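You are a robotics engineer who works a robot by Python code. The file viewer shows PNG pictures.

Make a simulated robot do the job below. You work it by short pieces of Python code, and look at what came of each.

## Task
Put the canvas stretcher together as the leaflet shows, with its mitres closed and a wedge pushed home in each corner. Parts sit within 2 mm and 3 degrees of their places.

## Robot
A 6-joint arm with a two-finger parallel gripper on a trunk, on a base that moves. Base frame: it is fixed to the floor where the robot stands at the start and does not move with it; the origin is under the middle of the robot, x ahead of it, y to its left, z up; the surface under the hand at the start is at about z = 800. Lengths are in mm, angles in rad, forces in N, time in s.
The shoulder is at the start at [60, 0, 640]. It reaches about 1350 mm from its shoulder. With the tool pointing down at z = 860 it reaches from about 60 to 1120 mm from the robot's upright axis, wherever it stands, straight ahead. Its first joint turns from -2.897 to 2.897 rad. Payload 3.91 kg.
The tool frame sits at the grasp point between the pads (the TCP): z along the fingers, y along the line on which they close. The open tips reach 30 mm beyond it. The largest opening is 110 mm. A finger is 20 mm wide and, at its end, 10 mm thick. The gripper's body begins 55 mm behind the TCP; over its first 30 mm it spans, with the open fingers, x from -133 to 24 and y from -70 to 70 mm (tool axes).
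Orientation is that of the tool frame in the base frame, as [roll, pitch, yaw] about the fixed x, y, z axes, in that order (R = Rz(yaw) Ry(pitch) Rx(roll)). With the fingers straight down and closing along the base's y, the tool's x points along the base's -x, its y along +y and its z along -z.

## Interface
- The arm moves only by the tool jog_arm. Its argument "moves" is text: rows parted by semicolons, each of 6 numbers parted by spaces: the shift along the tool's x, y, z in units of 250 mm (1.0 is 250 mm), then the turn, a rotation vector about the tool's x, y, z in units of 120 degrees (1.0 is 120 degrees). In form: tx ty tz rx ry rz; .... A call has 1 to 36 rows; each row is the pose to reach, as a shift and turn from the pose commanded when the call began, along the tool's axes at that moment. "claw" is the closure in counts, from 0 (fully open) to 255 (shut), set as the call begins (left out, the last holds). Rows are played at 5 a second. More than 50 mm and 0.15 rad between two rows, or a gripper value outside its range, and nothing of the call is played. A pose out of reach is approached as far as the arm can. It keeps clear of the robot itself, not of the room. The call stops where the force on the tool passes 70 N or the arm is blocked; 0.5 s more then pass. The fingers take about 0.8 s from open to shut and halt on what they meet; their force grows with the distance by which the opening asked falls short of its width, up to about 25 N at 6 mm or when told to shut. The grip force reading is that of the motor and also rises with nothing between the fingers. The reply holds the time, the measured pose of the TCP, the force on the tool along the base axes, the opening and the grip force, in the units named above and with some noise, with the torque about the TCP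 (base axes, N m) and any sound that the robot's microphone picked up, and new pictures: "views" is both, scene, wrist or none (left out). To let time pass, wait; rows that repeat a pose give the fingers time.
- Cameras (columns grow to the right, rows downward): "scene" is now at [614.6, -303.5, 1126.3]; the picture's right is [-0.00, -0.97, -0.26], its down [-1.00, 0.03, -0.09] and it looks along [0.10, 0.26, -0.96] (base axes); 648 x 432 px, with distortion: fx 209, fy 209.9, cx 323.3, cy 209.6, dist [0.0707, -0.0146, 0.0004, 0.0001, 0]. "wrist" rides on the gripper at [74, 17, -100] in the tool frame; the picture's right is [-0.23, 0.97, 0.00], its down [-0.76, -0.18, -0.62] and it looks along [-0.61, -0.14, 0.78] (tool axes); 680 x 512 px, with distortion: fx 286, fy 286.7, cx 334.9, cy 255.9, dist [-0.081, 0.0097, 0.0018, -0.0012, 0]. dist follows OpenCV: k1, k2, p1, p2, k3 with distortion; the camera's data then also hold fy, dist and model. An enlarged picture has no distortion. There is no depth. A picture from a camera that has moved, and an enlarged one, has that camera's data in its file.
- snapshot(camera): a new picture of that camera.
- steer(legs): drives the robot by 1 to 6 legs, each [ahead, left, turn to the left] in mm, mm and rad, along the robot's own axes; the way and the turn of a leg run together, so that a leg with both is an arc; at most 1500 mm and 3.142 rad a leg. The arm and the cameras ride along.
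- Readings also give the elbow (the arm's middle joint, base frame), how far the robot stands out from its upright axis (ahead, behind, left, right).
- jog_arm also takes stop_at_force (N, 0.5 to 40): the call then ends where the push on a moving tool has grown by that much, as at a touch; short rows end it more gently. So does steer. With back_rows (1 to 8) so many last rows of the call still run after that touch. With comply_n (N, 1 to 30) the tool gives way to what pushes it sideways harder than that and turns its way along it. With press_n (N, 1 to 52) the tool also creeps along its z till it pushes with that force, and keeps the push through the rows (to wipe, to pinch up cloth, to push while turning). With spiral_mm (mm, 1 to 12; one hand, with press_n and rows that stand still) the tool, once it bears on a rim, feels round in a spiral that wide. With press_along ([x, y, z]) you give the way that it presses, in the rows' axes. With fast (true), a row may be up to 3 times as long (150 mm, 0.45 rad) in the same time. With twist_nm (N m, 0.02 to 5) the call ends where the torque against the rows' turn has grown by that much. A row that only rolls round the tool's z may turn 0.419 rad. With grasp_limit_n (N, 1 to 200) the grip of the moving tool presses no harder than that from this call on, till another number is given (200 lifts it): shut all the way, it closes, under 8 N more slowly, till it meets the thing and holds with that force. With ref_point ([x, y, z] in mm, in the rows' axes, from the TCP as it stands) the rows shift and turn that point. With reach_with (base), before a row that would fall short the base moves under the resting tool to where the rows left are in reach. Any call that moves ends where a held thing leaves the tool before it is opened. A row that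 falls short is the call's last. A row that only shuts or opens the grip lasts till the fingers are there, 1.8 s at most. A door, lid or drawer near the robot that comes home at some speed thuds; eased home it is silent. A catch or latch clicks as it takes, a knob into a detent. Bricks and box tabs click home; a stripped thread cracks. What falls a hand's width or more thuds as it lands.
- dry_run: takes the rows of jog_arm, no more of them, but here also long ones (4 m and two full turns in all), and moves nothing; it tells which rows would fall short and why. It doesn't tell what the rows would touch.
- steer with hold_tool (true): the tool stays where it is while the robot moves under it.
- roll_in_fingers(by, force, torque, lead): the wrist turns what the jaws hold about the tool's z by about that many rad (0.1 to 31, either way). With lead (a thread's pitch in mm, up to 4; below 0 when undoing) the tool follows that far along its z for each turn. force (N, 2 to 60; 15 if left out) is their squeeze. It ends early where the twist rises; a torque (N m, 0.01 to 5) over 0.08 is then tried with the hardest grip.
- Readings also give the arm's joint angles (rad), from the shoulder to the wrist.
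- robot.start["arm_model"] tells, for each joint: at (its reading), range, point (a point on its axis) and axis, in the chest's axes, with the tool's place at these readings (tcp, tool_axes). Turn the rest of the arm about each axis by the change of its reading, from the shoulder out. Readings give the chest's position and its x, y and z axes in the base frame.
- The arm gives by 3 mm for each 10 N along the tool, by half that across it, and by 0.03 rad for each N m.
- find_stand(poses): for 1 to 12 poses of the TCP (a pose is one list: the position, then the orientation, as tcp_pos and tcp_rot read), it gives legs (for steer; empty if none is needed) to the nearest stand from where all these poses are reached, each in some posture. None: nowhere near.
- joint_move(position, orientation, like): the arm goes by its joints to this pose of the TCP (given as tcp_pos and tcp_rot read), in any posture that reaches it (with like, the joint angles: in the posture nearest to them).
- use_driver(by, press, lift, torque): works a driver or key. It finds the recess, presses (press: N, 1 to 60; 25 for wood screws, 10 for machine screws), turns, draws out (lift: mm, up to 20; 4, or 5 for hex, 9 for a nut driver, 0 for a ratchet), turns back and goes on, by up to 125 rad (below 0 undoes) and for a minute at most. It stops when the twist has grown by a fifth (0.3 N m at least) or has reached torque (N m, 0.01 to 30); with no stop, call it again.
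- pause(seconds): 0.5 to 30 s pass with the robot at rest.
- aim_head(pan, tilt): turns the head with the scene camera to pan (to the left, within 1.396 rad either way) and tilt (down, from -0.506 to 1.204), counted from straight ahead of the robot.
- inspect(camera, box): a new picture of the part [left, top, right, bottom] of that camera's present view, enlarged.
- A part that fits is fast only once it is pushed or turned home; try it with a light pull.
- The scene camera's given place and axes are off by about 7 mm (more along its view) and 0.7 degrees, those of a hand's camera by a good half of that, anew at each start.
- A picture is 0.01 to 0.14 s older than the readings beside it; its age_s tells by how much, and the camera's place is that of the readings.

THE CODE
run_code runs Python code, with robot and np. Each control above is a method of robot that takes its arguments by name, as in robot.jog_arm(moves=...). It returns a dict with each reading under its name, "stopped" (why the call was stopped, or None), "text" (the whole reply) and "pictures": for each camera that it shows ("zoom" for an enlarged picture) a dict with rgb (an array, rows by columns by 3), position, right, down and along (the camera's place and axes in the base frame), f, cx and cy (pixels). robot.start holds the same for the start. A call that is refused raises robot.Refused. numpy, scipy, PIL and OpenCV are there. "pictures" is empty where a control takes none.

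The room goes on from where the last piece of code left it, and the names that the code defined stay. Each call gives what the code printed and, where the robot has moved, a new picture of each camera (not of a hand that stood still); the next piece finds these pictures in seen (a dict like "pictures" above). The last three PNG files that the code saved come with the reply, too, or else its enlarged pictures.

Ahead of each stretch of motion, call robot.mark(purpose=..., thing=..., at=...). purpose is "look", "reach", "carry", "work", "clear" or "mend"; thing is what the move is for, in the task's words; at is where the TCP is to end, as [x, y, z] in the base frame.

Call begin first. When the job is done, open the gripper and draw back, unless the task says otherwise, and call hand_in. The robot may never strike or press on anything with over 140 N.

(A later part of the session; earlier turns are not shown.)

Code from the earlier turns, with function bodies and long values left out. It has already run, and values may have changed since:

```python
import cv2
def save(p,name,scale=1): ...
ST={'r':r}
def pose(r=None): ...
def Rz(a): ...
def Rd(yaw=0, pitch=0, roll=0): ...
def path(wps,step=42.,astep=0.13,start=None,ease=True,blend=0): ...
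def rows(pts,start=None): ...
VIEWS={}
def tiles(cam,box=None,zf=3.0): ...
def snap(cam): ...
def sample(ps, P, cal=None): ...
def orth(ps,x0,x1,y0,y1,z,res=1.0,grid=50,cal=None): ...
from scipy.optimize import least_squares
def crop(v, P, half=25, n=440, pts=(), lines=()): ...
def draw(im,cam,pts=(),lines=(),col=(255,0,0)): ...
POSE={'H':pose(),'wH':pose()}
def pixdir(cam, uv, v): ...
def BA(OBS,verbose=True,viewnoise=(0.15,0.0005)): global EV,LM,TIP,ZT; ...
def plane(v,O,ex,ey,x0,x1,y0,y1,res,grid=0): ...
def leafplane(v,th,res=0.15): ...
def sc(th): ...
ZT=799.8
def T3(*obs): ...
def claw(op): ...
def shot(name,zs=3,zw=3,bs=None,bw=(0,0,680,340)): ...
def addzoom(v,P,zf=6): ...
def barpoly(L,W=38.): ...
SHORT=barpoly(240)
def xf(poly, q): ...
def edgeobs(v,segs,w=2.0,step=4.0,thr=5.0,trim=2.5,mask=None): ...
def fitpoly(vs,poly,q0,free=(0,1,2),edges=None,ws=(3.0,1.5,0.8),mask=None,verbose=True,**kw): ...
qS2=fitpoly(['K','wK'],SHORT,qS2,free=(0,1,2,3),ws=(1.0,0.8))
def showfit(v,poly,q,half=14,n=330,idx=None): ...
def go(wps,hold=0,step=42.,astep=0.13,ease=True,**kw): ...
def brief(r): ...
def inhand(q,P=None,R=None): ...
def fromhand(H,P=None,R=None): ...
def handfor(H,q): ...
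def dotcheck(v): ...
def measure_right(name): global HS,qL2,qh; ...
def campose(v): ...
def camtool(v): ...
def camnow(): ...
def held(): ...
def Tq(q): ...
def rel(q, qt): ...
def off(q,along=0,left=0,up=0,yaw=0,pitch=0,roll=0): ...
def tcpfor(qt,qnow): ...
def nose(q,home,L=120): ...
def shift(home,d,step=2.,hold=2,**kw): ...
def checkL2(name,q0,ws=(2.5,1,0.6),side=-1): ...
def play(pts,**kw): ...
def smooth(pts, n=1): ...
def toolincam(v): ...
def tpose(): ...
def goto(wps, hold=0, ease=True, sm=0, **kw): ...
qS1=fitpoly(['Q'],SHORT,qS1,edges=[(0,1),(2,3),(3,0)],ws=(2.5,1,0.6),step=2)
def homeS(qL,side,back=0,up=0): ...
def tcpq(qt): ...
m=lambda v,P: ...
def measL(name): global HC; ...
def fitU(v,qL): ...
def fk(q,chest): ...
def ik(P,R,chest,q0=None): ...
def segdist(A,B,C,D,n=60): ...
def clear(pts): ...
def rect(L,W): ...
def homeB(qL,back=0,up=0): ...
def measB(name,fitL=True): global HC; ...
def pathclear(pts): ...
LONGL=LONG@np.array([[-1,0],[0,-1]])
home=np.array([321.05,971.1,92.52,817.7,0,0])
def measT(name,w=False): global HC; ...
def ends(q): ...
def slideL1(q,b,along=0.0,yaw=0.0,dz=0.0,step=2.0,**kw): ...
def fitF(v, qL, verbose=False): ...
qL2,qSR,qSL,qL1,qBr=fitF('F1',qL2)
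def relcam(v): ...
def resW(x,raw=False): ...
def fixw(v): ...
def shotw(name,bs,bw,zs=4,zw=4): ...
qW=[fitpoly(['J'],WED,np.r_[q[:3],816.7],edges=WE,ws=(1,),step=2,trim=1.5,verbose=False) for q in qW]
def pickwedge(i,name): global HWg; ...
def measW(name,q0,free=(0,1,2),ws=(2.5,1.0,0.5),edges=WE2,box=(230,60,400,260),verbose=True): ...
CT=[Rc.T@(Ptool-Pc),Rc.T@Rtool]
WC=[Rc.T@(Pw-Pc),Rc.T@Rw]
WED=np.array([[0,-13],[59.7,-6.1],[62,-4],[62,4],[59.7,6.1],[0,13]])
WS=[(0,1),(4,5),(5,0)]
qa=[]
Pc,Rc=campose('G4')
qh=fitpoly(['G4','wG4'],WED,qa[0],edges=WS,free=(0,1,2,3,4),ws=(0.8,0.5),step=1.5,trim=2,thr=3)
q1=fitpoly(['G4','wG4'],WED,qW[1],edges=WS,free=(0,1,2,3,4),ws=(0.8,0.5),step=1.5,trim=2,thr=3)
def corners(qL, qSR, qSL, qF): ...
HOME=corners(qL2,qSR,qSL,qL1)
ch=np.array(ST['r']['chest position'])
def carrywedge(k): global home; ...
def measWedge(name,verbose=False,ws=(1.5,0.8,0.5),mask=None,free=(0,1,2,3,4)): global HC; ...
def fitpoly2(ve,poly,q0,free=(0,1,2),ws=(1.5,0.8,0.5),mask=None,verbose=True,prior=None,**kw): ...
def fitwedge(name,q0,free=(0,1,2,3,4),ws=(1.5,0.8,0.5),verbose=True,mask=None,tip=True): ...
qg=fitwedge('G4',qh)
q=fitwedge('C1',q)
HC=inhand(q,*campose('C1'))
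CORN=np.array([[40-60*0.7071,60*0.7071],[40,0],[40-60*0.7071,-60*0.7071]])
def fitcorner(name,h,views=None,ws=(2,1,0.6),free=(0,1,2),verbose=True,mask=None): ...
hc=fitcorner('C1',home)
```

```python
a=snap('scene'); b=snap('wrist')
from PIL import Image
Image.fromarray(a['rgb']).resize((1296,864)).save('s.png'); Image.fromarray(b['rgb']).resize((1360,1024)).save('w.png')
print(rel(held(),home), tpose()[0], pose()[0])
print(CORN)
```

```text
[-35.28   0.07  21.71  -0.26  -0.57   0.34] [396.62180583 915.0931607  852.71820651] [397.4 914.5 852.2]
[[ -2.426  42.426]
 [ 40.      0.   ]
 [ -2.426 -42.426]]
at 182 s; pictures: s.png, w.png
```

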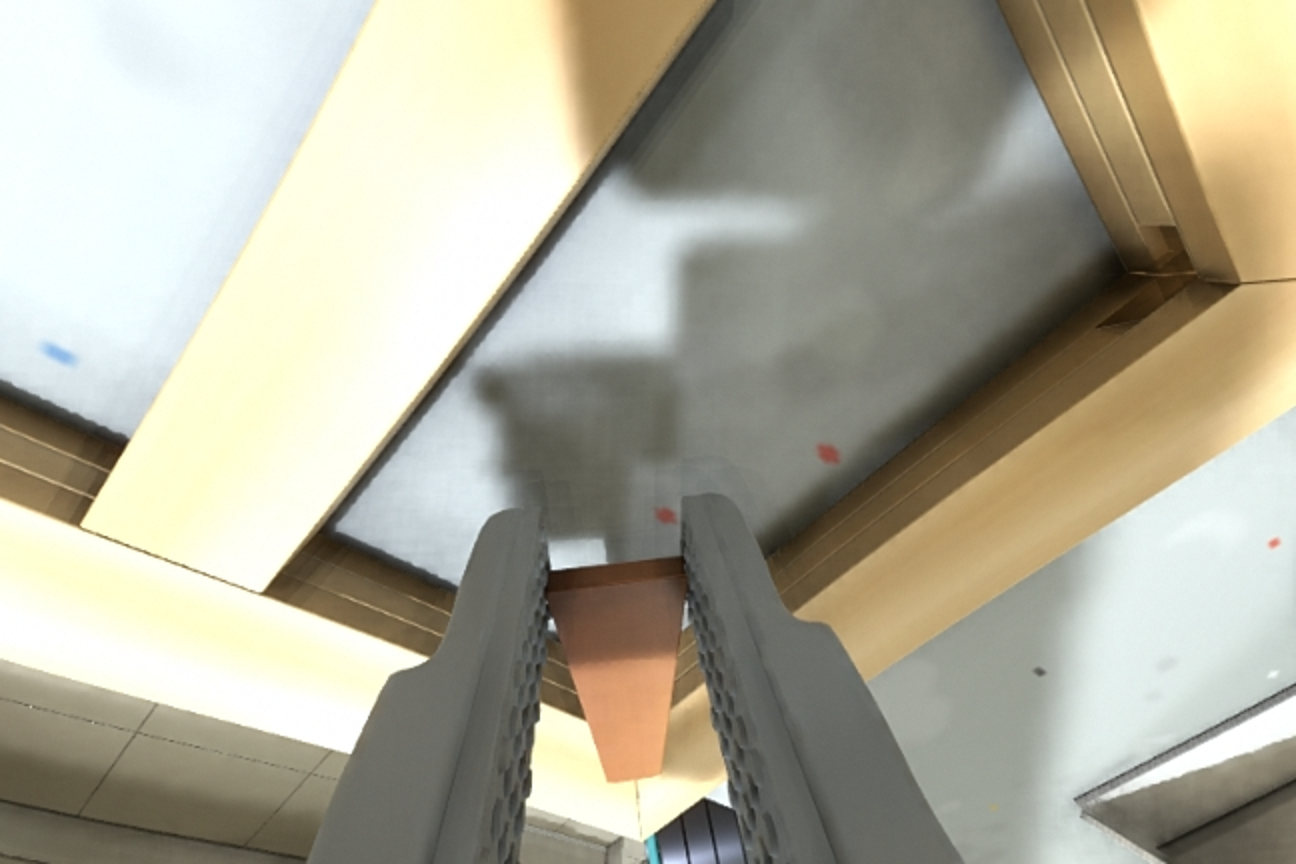

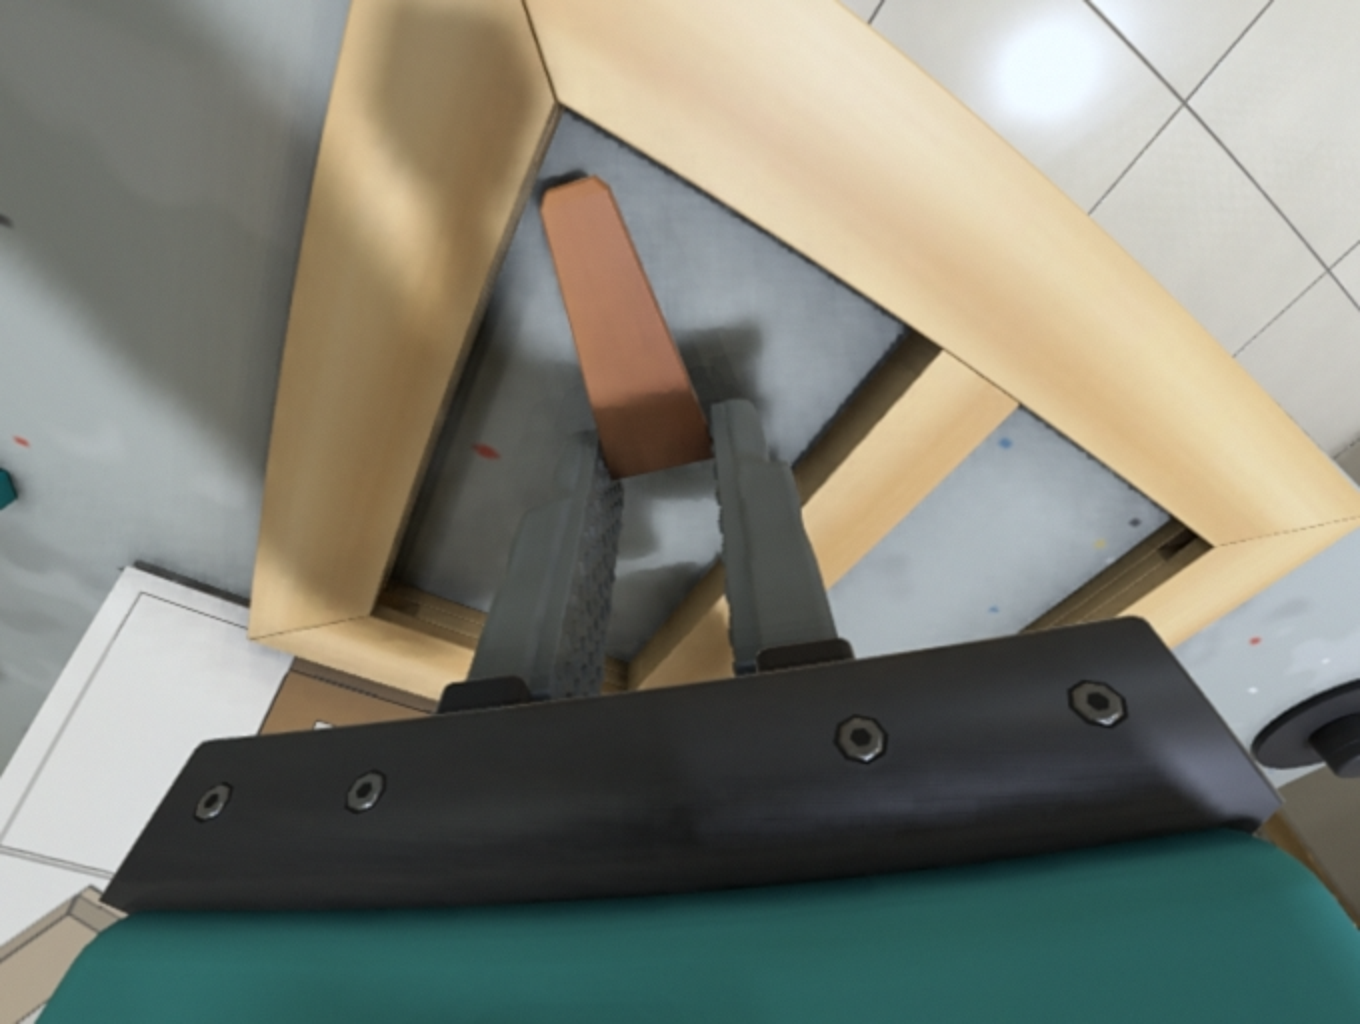

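```python
robot.mark(purpose='carry',thing='wedge to the front right corner',at=list(tcpq(off(home,0,0,0))[0].round(1)))
Pa,Ra=tcpq(off(home,-31,0,6,0,-0.3)); Pb,Rb=tcpq(off(home,-30,0,0.3,0,-0.3)); print(Pb)
r=goto([(Pa,Ra,9),(Pb,Rb,3)],hold=2,ease=False)
q=measWedge('w0b'); q2=fitwedge('w0b',q); print(rel(q2,home),nose(q2,home,60)); hc=fitcorner('w0b',home); print(rel(hc,home))
z=robot.inspect(camera='scene',box=[255,290,385,400])['pictures']['zoom']; Image.fromarray(z['rgb']).resize((1296,864)).save('s.png')
z=robot.inspect(camera='wrist',box=[200,20,400,250])['pictures']['zoom']; Image.fromarray(z['rgb']).save('w.png')
```

```text
[393.12677292 911.25401197 831.30082861]
t 183.2 tcp [394.5, 911.1, 830.8] yaw/pitch/roll 45.76 0.57 0.44 F [0.5, -0.3, 0.5] T [0.0, 0.02, 0.0] open 24.8 grip 13.4 stopped None
    ['mean force: [0.34, 0.29, -0.27]']
    true [393.62 910.47 831.13] err [ 0.5  -0.78 -0.18] [ 0.24 -0.02  0.24] rows 6
slip [ 0.02 -0.47  0.15  0.48 -0.38 -0.  ]
rel [-29.81   0.38   0.27   0.72  -0.87  -0.15] tip [-29.81   1.13  -0.64]
fit [ 392.7   909.94 -132.48  811.4    -0.18   -0.15] | w0b(0-1):49/0.22 w0b(4-5):50/-0.31 w0b(5-0):21/0.01 w0b(1-4):8/-0.04 ww0b(0-1):49/-0.35 ww0b(4-5):49/0.27 ww0b(5-0):21/-0.10 ww0b(2-3):6/-0.06
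[-29.76   0.78   0.22   0.33  -0.18  -0.15] [-29.76   1.13   0.03]
fit [ 371.93  889.54 -132.62  817.69    0.      0.  ] | ww0b(0-1):39/-0.00 ww0b(1-2):39/-0.03
[-0.68 -0.6   0.    0.19 -0.    0.  ]
at 183 s; pictures: scene, wrist, s.png, w.png
```

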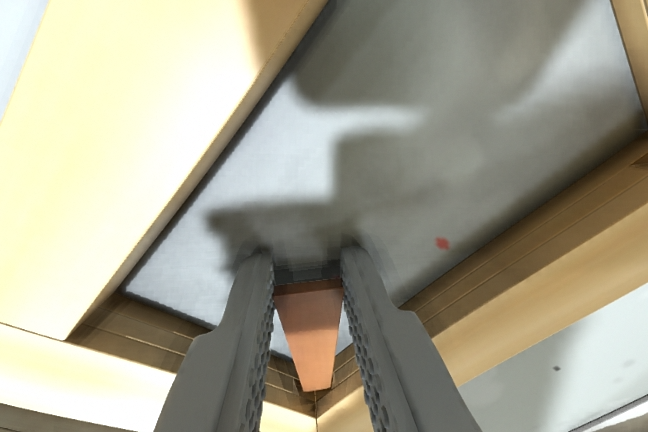

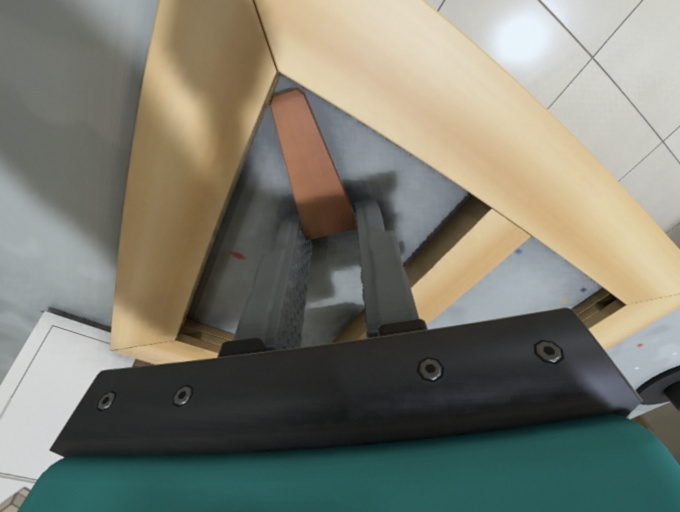

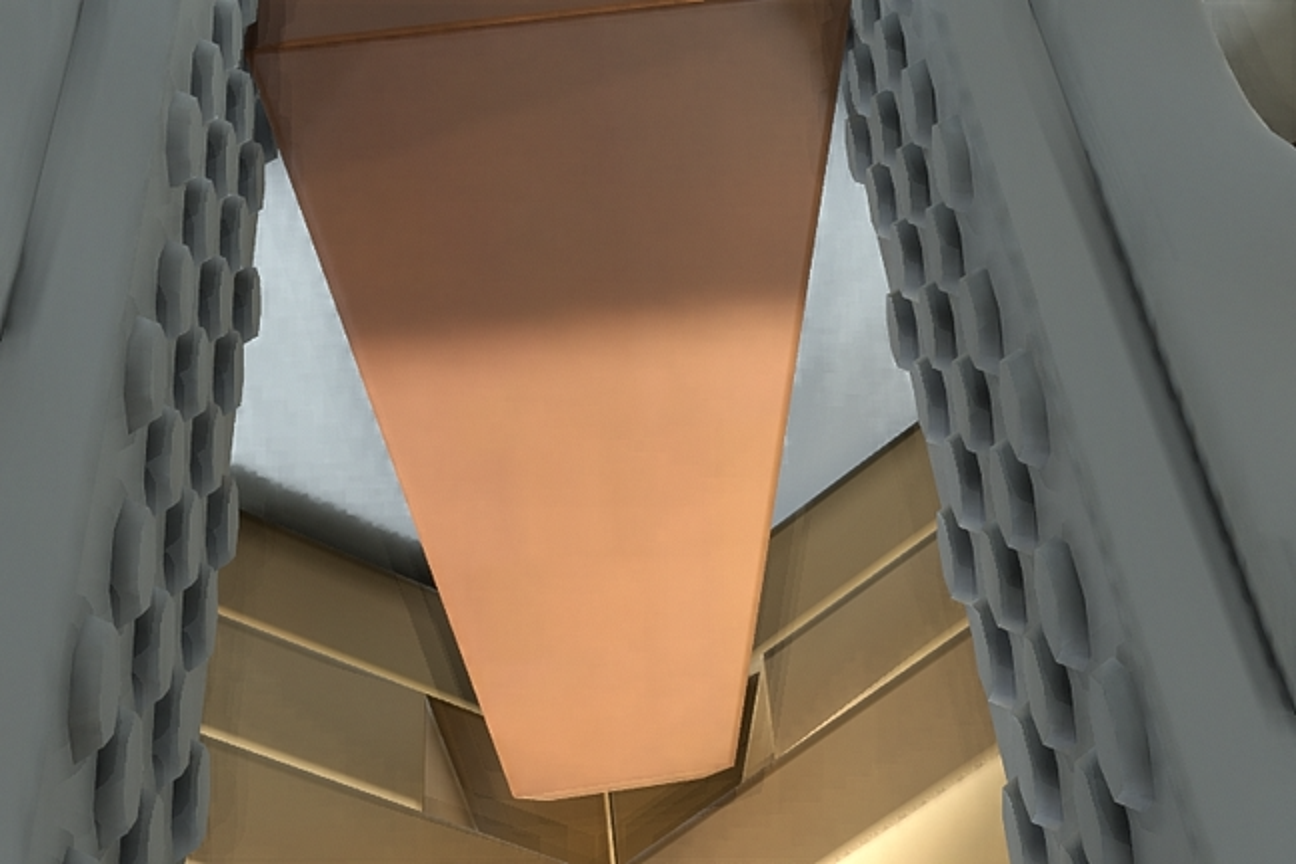

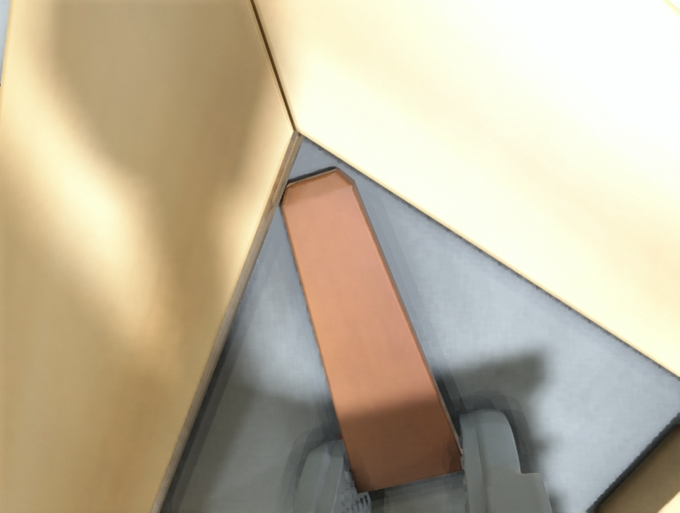

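```python
def percam(name,home,q):
    out={}
    qs=fitpoly2({name:WS},WED,q,free=(0,1,2),ws=(1.2,0.8,0.5),step=1.2,trim=1.5,thr=3)
    qw=fitpoly2({'w'+name:WS},WED,q,free=(0,1,2),ws=(1.2,0.8,0.5),step=1.2,trim=1.5,thr=3)
    hw=fitcorner(name,home)
    print('scene: wedge vs plan',rel(qs,home),nose(qs,home,60)); print('wrist: wedge vs corner',rel(qw,hw),nose(qw,hw,60),' corner vs plan',rel(hw,home))
    return qs,qw,hw
VIEWS['w0c']=[snap('scene')]+tiles('scene',[130,230,520,432],4); POSE['w0c']=pose()
VIEWS['ww0c']=[snap('wrist')]+tiles('wrist',[150,0,480,250],4); fixw('w0c')
q3=fitwedge('w0c',q2); print(rel(q3,home),nose(q3,home,60))
qs,qw,hw=percam('w0c',home,q3)
c=xf([[40,0]],home)[0]
A=orth(VIEWS['w0c'],c[0]-30,c[0]+80,c[1]-30,c[1]+80,ZT+18,0.15,10); B=orth(VIEWS['ww0c'],c[0]-30,c[0]+80,c[1]-30,c[1]+80,ZT+18,0.15,10)
Image.fromarray(np.hstack([A,B])).save('o.png'); print(c)
```

```text
fit [ 392.7   909.93 -132.44  811.38    0.37   -0.15] | w0c(0-1):49/0.30 w0c(4-5):50/-0.32 w0c(5-0):21/0.02 w0c(1-4):10/-0.07 ww0c(0-1):49/-0.32 ww0c(4-5):48/0.37 ww0c(5-0):21/-0.13 ww0c(2-3):6/-0.14
[-29.75   0.79   0.2    0.37   0.37  -0.15] [-29.75   1.18   0.59]
fit [ 392.96  909.68 -132.5   811.38    0.37   -0.15] | w0c(0-1):50/-0.00 w0c(4-5):49/-0.01 w0c(5-0):21/0.01
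fit [ 392.46  910.31 -132.31  811.38    0.37   -0.15] | ww0c(0-1):48/0.00 ww0c(4-5):49/0.02 ww0c(5-0):21/-0.03
fit [ 371.95  889.52 -132.69  817.69    0.      0.  ] | ww0c(0-1):39/0.00 ww0c(1-2):39/0.00
scene: wedge vs plan [-29.75   1.14   0.2    0.31   0.37  -0.15] [-29.75   1.46   0.59]
wrist: wedge vs corner [-29.19   0.98   0.2    0.38   0.37  -0.15] [-29.19   1.38   0.59]  corner vs plan [-0.68 -0.57  0.    0.12 -0.    0.  ]
[344.72470626 859.28883676 811.18521378]
at 183 s; pictures: o.png
```

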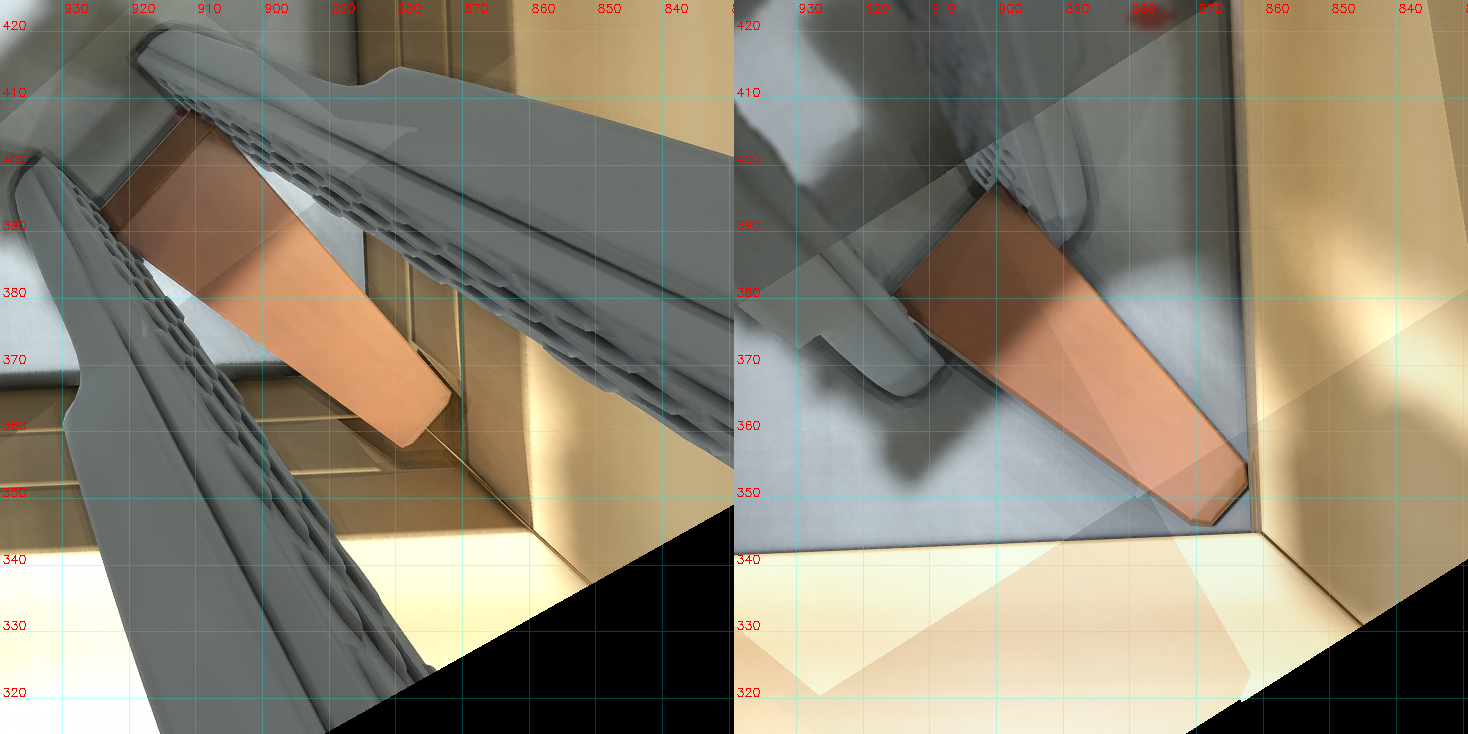

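```python
HC=inhand(np.r_[q3[:2]*0.3+qs[:2]*0.7,q3[2],q3[3],0.1,q3[5]],*campose('w0c')); print(rel(held(),home))
P,R=pose(); A=Tq(home)[1]
R2=Rz(-0.3)@R
r=go([(P+A@[3,-1.1,-0.2],R2,2),(P+A@[9,-1.1,-0.2],R2,2)],hold=2,ease=False,stop_at_force=3)
def look2(name,bs=(130,230,520,432),bw=(150,0,480,250)):
    VIEWS[name]=[snap('scene')]+tiles('scene',list(bs),4); POSE[name]=pose()
    VIEWS['w'+name]=[snap('wrist')]+tiles('wrist',list(bw),4); fixw(name)
def wmask(home):
    P0,R0=Tq(home)
    def m(v,P):
        d=R0.T@(P-P0); return d[0]+abs(d[1])<(40-2 if v[0]!='w' or v[1]!='w' else 40-7)
    return m
look2('w0d'); q=held(); print('held',rel(q,home))
def percam(name,home,q,mask=None):
    qs=fitpoly2({name:WS},WED,q,free=(0,1,2),ws=(1.2,0.8,0.5),step=1.2,trim=1.5,thr=3,mask=mask)
    qw=fitpoly2({'w'+name:WS},WED,q,free=(0,1,2),ws=(1.2,0.8,0.5),step=1.2,trim=1.5,thr=3,mask=mask)
    hw=fitcorner(name,home)
    print('scene: wedge vs plan',rel(qs,home),nose(qs,home,60)); print('wrist: wedge vs corner',rel(qw,hw),nose(qw,hw,60),' corner vs plan',rel(hw,home))
    return qs,qw,hw
qs,qw,hw=percam('w0d',home,q,wmask(home))
z=robot.inspect(camera='scene',box=[235,280,405,420])['pictures']['zoom']; Image.fromarray(z['rgb']).resize((1296,864)).save('s.png')
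z=robot.inspect(camera='wrist',box=[200,20,400,250])['pictures']['zoom']; Image.fromarray(z['rgb']).save('w.png')
```

```text
[-29.75   1.04   0.2    0.37   0.1   -0.15]
t 184.7 tcp [387.2, 905.1, 830.2] yaw/pitch/roll 45.41 0.46 0.44 F [0.5, -0.3, -0.2] T [0.03, 0.02, -0.01] open 24.8 grip 13.7 stopped None
    ['mean force: [-0.02, -0.33, -0.2]']
    err [-0.38 -0.15 -0.4 ] [-0.08  0.08 -0.04] rows 7
held [-20.35  -0.05  -0.13  -0.13   0.16  -0.15]
fit [ 385.78  903.5  -133.03  811.05    0.16   -0.15] | w0d(0-1):43/-0.02 w0d(4-5):43/-0.03 w0d(5-0):21/-0.00
fit [ 385.27  904.17 -132.68  811.05    0.16   -0.15] | ww0d(0-1):36/0.00 ww0d(4-5):38/0.02 ww0d(5-0):21/-0.02
fit [ 371.62  888.1  -132.43  817.69    0.      0.  ] | ww0d(0-1):39/-0.00 ww0d(1-2):39/-0.01
scene: wedge vs plan [-20.33   0.07  -0.13  -0.22   0.16  -0.15] [-20.33  -0.16   0.04]
wrist: wedge vs corner [-21.07  -0.77  -0.13  -0.25   0.16  -0.15] [-21.07  -1.03   0.04]  corner vs plan [ 0.59  0.16  0.    0.38 -0.    0.  ]
at 185 s; pictures: scene, wrist, s.png, w.png
```

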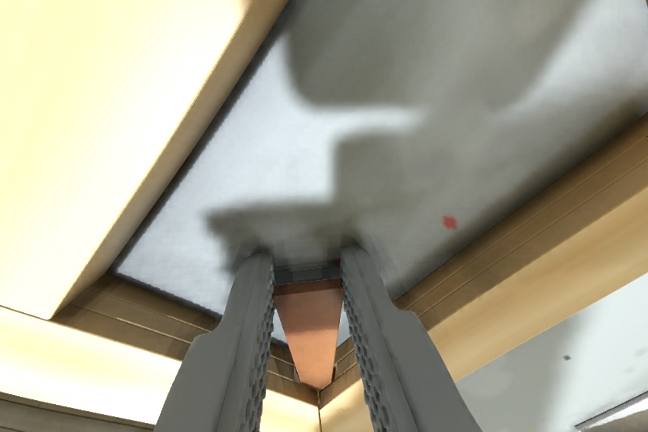

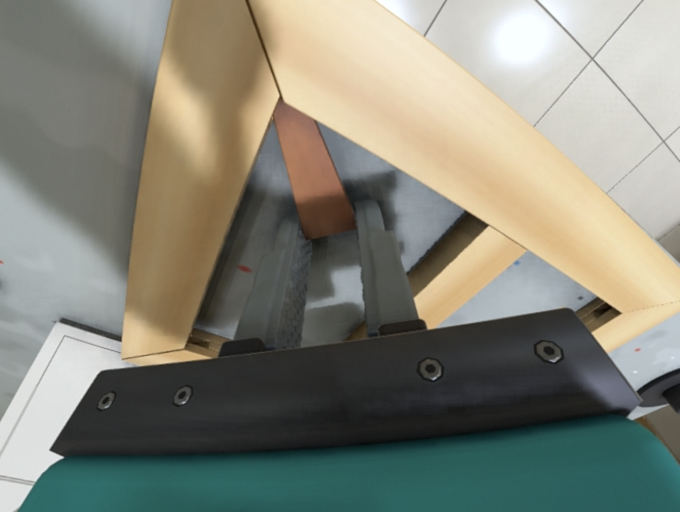

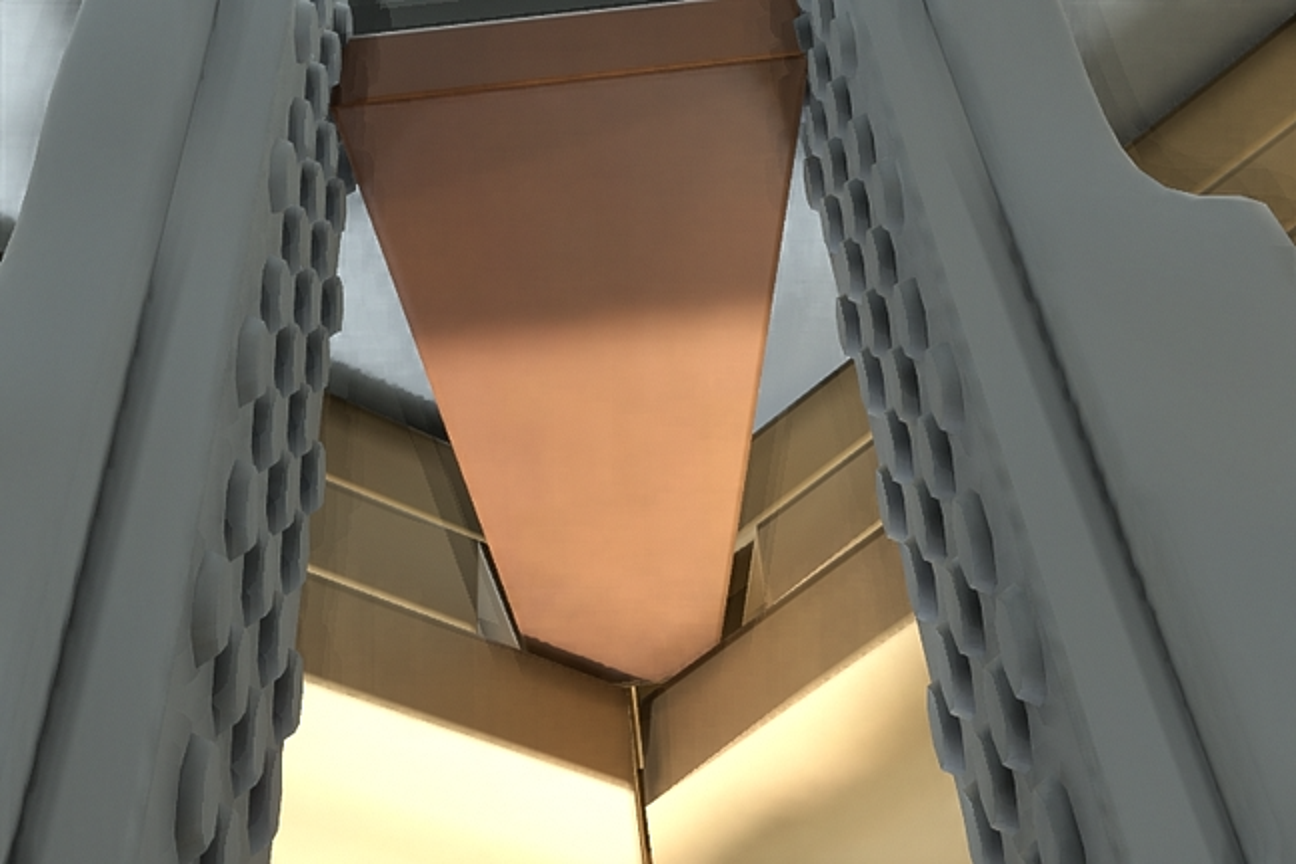

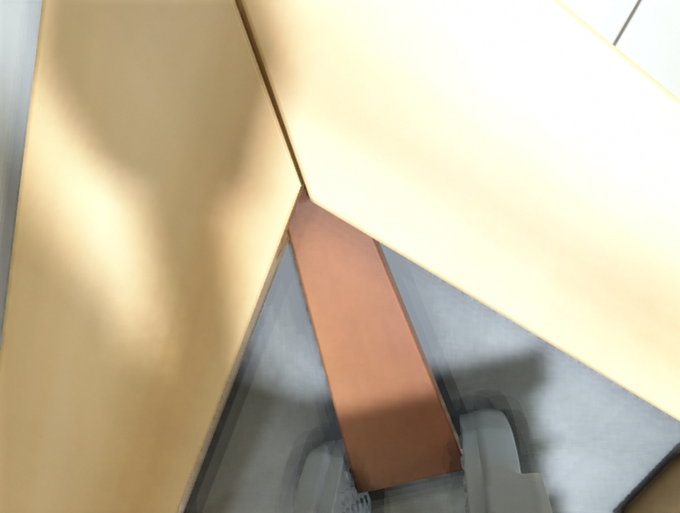

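```python
VIEWS['w0e']=[snap('scene')]+tiles('scene',None,3); POSE['w0e']=pose()
VIEWS['ww0e']=[snap('wrist')]+tiles('wrist',[100,0,680,350],3); fixw('w0e')
print(qL2,qSR,qSL,qL1,qBr); print(SHORT,LONGL)
A=orth(VIEWS['w0e'],290,560,800,1150,ZT+18,0.4,20); B=orth(VIEWS['ww0e'],290,560,800,1150,ZT+18,0.4,20)
Image.fromarray(A).save('a.png'); Image.fromarray(B).save('b.png')
A=orth(VIEWS['w0d'],c[0]-40,c[0]+50,c[1]-40,c[1]+50,ZT+18,0.12,10); B=orth(VIEWS['ww0d'],c[0]-40,c[0]+50,c[1]-40,c[1]+50,ZT+18,0.12,10)
Image.fromarray(np.hstack([A,B])).save('o.png')
```

```text
[522.97997935 978.76819941  92.37091073 817.7          0.           0.        ] [427.48569832 843.30325657   2.09475756 817.7          0.           0.        ] [ 416.64718011 1105.27415096    2.07175141  817.7           0.            0.        ] [321.39642689 970.41178461  92.22319563 817.7         -0.           0.        ] [422.06643921 973.86327877   2.16795558 817.7          0.           0.        ]
[[-120.  -19.]
 [ 120.  -19.]
 [  82.   19.]
 [ -82.   19.]] [[ 150.   19.]
 [-150.   19.]
 [-112.  -19.]
 [ 112.  -19.]]
at 185 s; pictures: a.png, b.png, o.png
```

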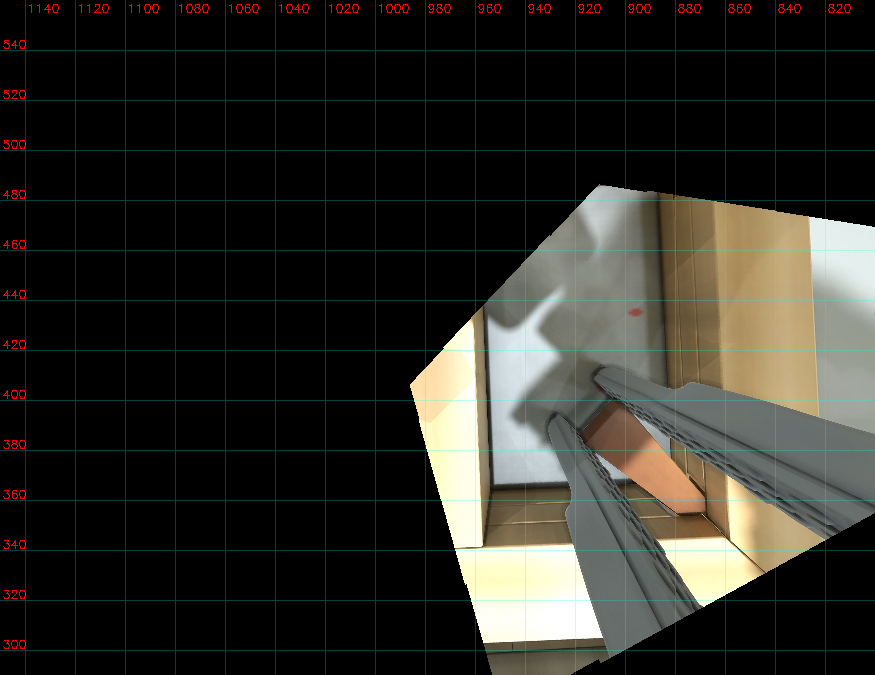

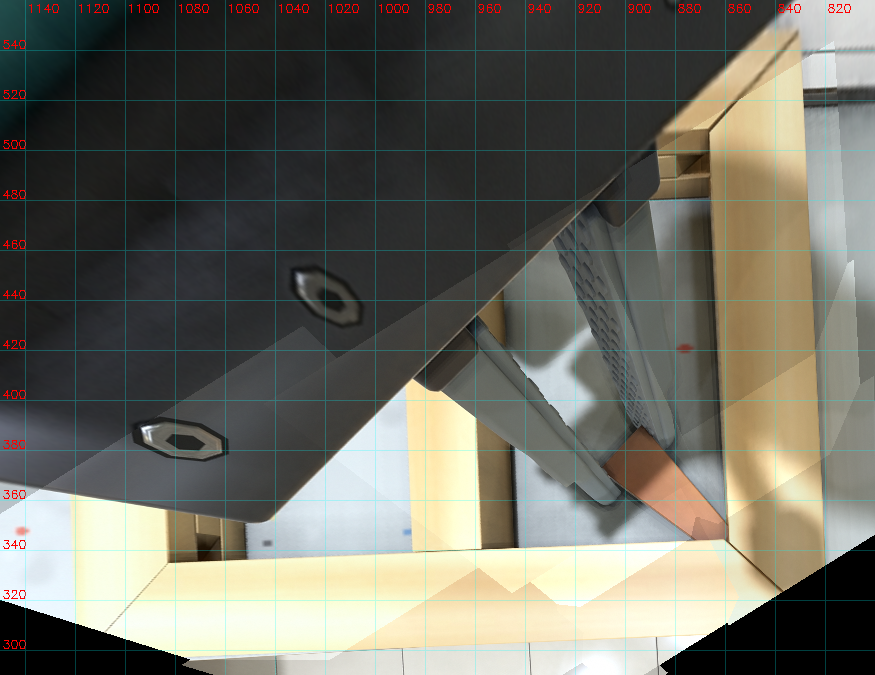

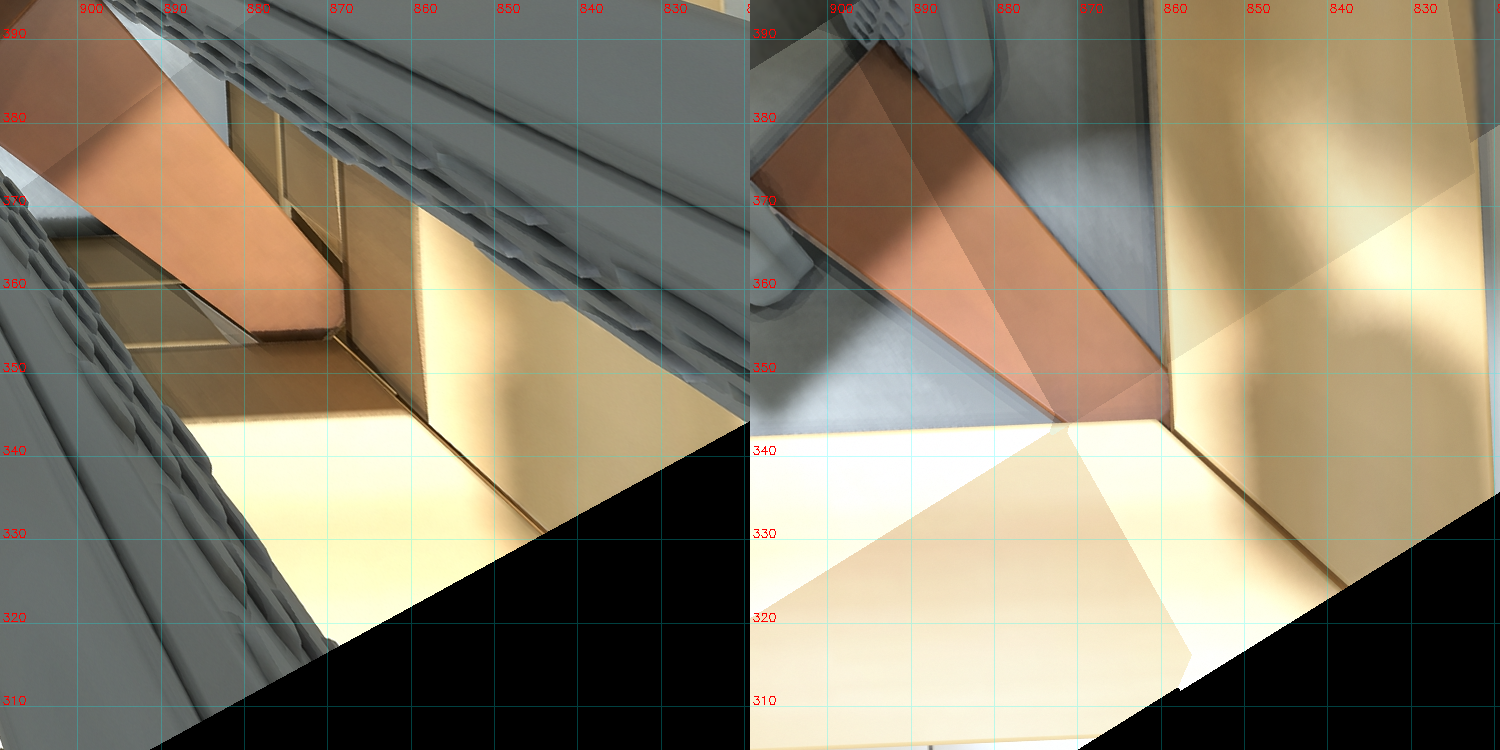

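```python
robot.mark(purpose='work',thing='push the wedge into the front right corner',at=list(tcpq(off(home,0,0,0))[0].round(1)))
r=shift(home,[12,0,0],2.,stop_at_force=3)
look2('w0f'); q=held(); print('held',rel(q,home))
qs,qw,hw=percam('w0f',home,q,wmask(home))
def cpics(name,home,res=0.12):
    c=xf([[40,0]],home)[0]; d=xf([[25,0]],home)[0]
    A=orth(VIEWS[name],d[0]-45,d[0]+45,d[1]-45,d[1]+45,ZT+18,res,10); B=orth(VIEWS['w'+name],d[0]-45,d[0]+45,d[1]-45,d[1]+45,ZT+18,res,10)
    Image.fromarray(np.hstack([A,B])).save('o.png')
    z=robot.inspect(camera='scene',box=[235,270,405,410])['pictures']['zoom']; Image.fromarray(z['rgb']).resize((1296,864)).save('s.png')
cpics('w0f',home)
```

```text
t 186.5 tcp [378.0, 895.3, 831.6] yaw/pitch/roll 45.41 0.46 0.44 F [-0.1, -0.7, -0.4] T [-0.03, 0.01, -0.02] open 24.8 grip 13.1 stopped None
    ['mean force: [0.0, 0.52, -0.21]']
    err [-1.05 -1.    1.4 ] [0. 0. 0.] rows 8
held [-7.55 -0.32  0.48 -0.13  0.17 -0.15]
fit [ 376.89  894.32 -132.95  811.66    0.17   -0.15] | w0f(0-1):30/0.09 w0f(4-5):30/0.08 w0f(5-0):21/0.03
fit [ 376.36  894.93 -132.82  811.66    0.17   -0.15] | ww0f(0-1):23/-0.02 ww0f(4-5):26/-0.00 ww0f(5-0):21/0.02
fit [ 370.97  886.79 -132.71  817.69    0.      0.  ] | ww0f(0-1):1/0.00 ww0f(1-2):39/-0.01
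scene: wedge vs plan [-7.56 -0.21  0.48 -0.14  0.17 -0.15] [-7.56 -0.36  0.66]
wrist: wedge vs corner [-9.64 -1.57  0.48 -0.11  0.17 -0.15] [-9.64 -1.69  0.66]  corner vs plan [ 1.99  0.57  0.    0.1  -0.    0.  ]
at 187 s; pictures: scene, wrist, o.png, s.png
```

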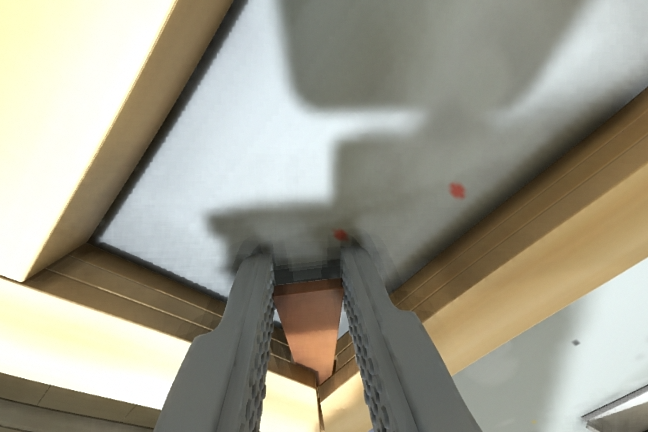

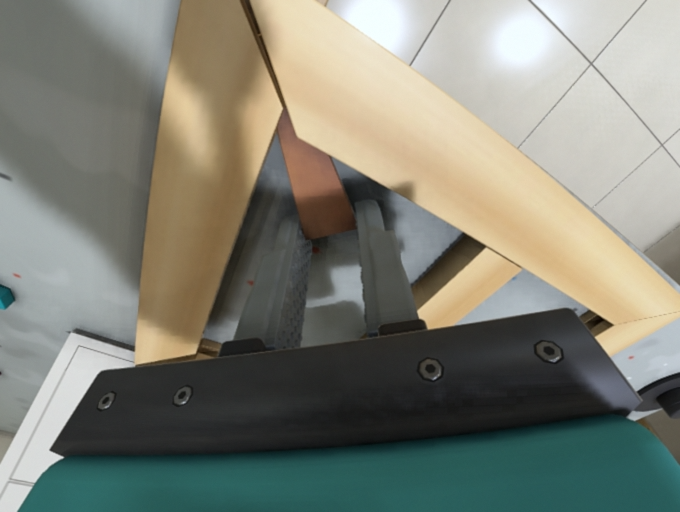

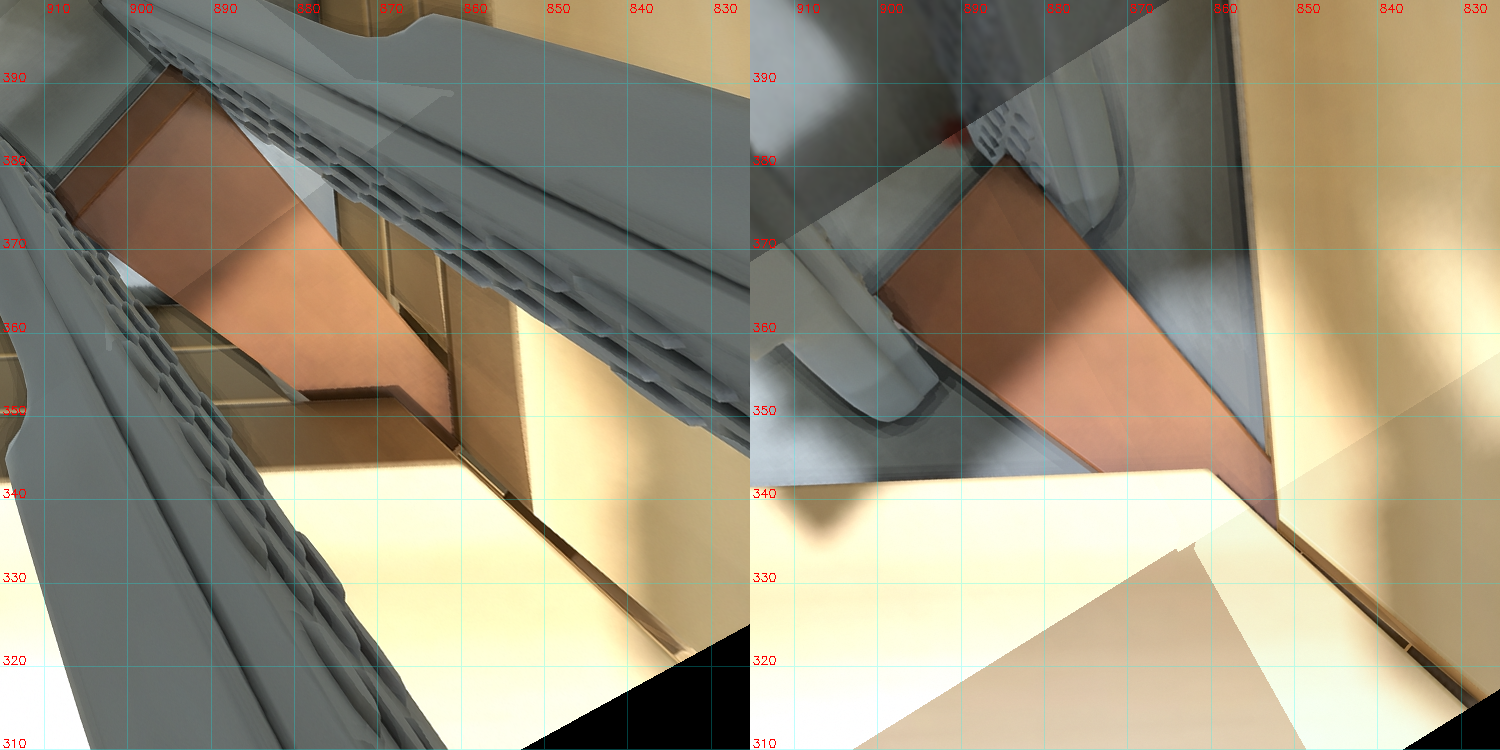

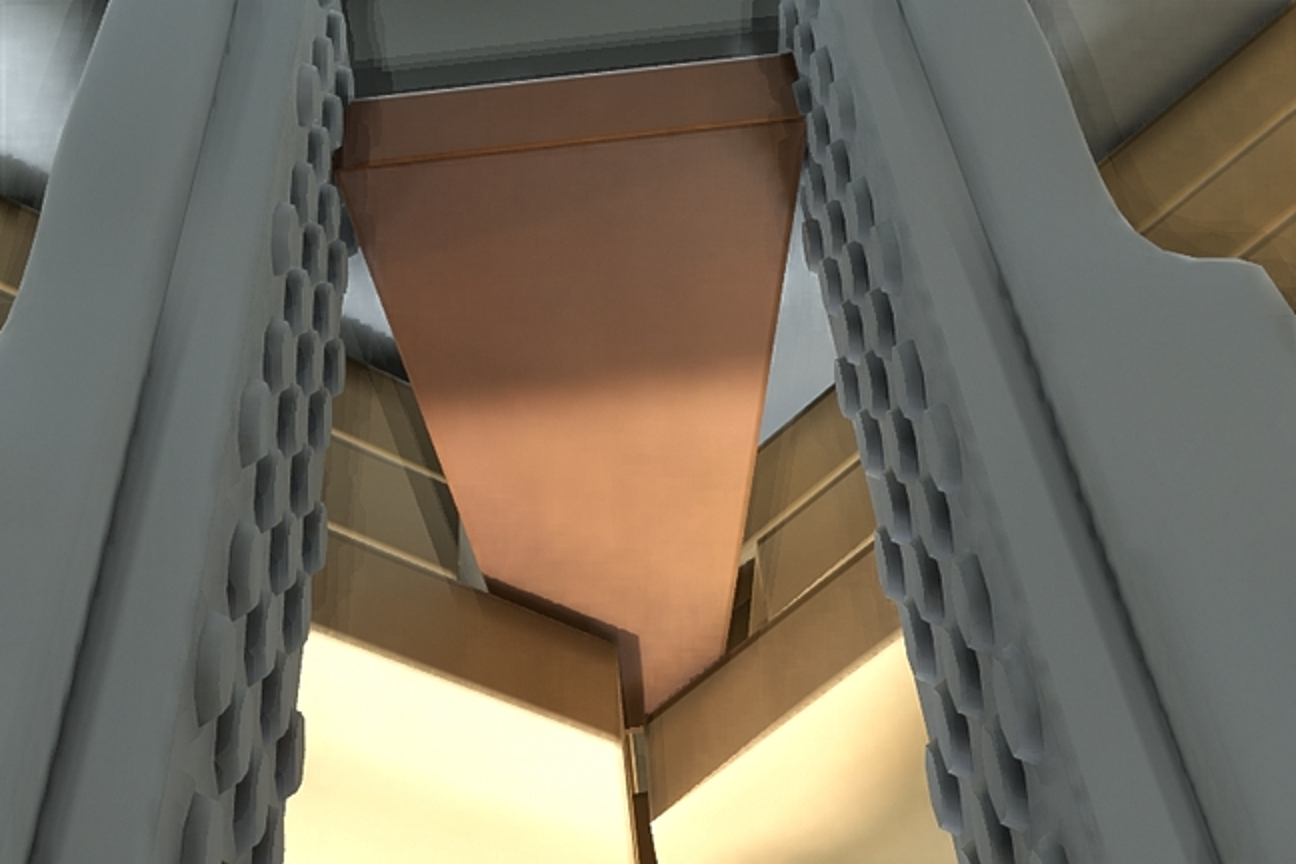

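```python
print(list(VIEWS.keys()))
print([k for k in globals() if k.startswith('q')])
for k in ['qS','qS1','qS2','qL','qB']:
    if k in globals(): print(k,globals()[k])
for k in VIEWS:
    if k[0]!='w' and k in POSE: print(k,POSE[k][0].round(0),len(VIEWS[k]),end=' | ')
```

```text
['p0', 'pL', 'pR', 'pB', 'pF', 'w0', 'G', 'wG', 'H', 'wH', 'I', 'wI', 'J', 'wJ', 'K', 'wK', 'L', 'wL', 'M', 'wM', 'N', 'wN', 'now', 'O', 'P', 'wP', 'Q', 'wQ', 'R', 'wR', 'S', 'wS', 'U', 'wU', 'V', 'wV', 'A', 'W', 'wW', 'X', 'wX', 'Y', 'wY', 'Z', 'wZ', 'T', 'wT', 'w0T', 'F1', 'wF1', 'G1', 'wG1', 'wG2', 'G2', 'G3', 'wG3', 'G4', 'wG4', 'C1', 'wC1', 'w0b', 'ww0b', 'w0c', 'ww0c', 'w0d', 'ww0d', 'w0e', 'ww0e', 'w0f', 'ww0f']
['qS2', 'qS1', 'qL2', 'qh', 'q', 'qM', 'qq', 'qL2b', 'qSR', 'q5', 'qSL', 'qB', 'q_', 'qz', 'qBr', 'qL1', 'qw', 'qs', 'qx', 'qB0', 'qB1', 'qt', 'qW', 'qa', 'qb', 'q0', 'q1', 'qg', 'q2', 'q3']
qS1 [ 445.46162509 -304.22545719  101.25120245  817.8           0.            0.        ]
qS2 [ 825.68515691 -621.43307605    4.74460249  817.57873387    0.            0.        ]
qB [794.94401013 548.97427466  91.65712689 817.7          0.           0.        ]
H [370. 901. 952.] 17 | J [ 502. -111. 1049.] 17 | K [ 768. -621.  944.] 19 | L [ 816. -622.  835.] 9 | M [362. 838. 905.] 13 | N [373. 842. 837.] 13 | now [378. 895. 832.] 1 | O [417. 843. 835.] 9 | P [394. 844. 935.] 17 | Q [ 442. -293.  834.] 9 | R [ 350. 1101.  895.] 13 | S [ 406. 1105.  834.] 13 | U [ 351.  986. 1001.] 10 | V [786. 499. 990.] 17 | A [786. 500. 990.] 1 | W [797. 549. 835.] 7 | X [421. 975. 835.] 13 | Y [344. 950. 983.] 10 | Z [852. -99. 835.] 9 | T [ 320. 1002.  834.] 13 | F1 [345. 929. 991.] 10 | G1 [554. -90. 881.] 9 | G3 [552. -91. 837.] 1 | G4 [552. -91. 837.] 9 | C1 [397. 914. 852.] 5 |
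at 187 s; pictures: none, as the robot has not moved
```

```python
def orthq(ps,q,a0,a1,b0,b1,z,res,grid=10):
    # ortho in the part's frame: picture right = part x, up = part y
    xs=np.arange(a0,a1,res); ys=np.arange(b1,b0,-res); X,Y=np.meshgrid(xs,ys)
    t=np.radians(q[2]); W=np.stack([q[0]+X*np.cos(t)-Y*np.sin(t),q[1]+X*np.sin(t)+Y*np.cos(t),np.full(X.shape,float(z))],-1)
    im=sample(ps,W); ov=im.copy()
    if grid:
        for x in np.arange(np.ceil(a0/grid)*grid,a1,grid):
            c_=int(round((x-a0)/res)); cv2.line(ov,(c_,0),(c_,im.shape[0]),(0,255,255),1)
            for I in (im,ov): cv2.putText(I,str(int(x)),(c_+2,12),0,0.4,(255,0,0),1)
        for y in np.arange(np.ceil(b0/grid)*grid,b1,grid):
            r_=int(round((b1-y)/res)); cv2.line(ov,(0,r_),(im.shape[1],r_),(0,255,255),1)
            for I in (im,ov): cv2.putText(I,str(int(y)),(2,r_-2),0,0.4,(255,0,0),1)
    return cv2.addWeighted(im,0.8,ov,0.2,0)
ims=[orthq(VIEWS['K'],qS2,-135,-55,-35,35,ZT+12,0.12),orthq(VIEWS['K'],qS2,55,135,-35,35,ZT+12,0.12)]
ims2=[orthq(VIEWS['J'],qS1,-135,-55,-35,35,ZT+12,0.12),orthq(VIEWS['J'],qS1,55,135,-35,35,ZT+12,0.12)]
Image.fromarray(np.vstack([np.hstack(ims),np.hstack(ims2)])).save('a.png')
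ims=[orthq(VIEWS['P'],qSR,-135,-55,-35,35,ZT+12,0.12),orthq(VIEWS['wP'],qSR,-135,-55,-35,35,ZT+12,0.12)]
ims2=[orthq(VIEWS['Y'],qSR,-135,-55,-35,35,ZT+12,0.12),orthq(VIEWS['wY'],qSR,-135,-55,-35,35,ZT+12,0.12)]
Image.fromarray(np.vstack([np.hstack(ims),np.hstack(ims2)])).save('b.png')
```

```text
at 187 s; pictures: a.png, b.png
```

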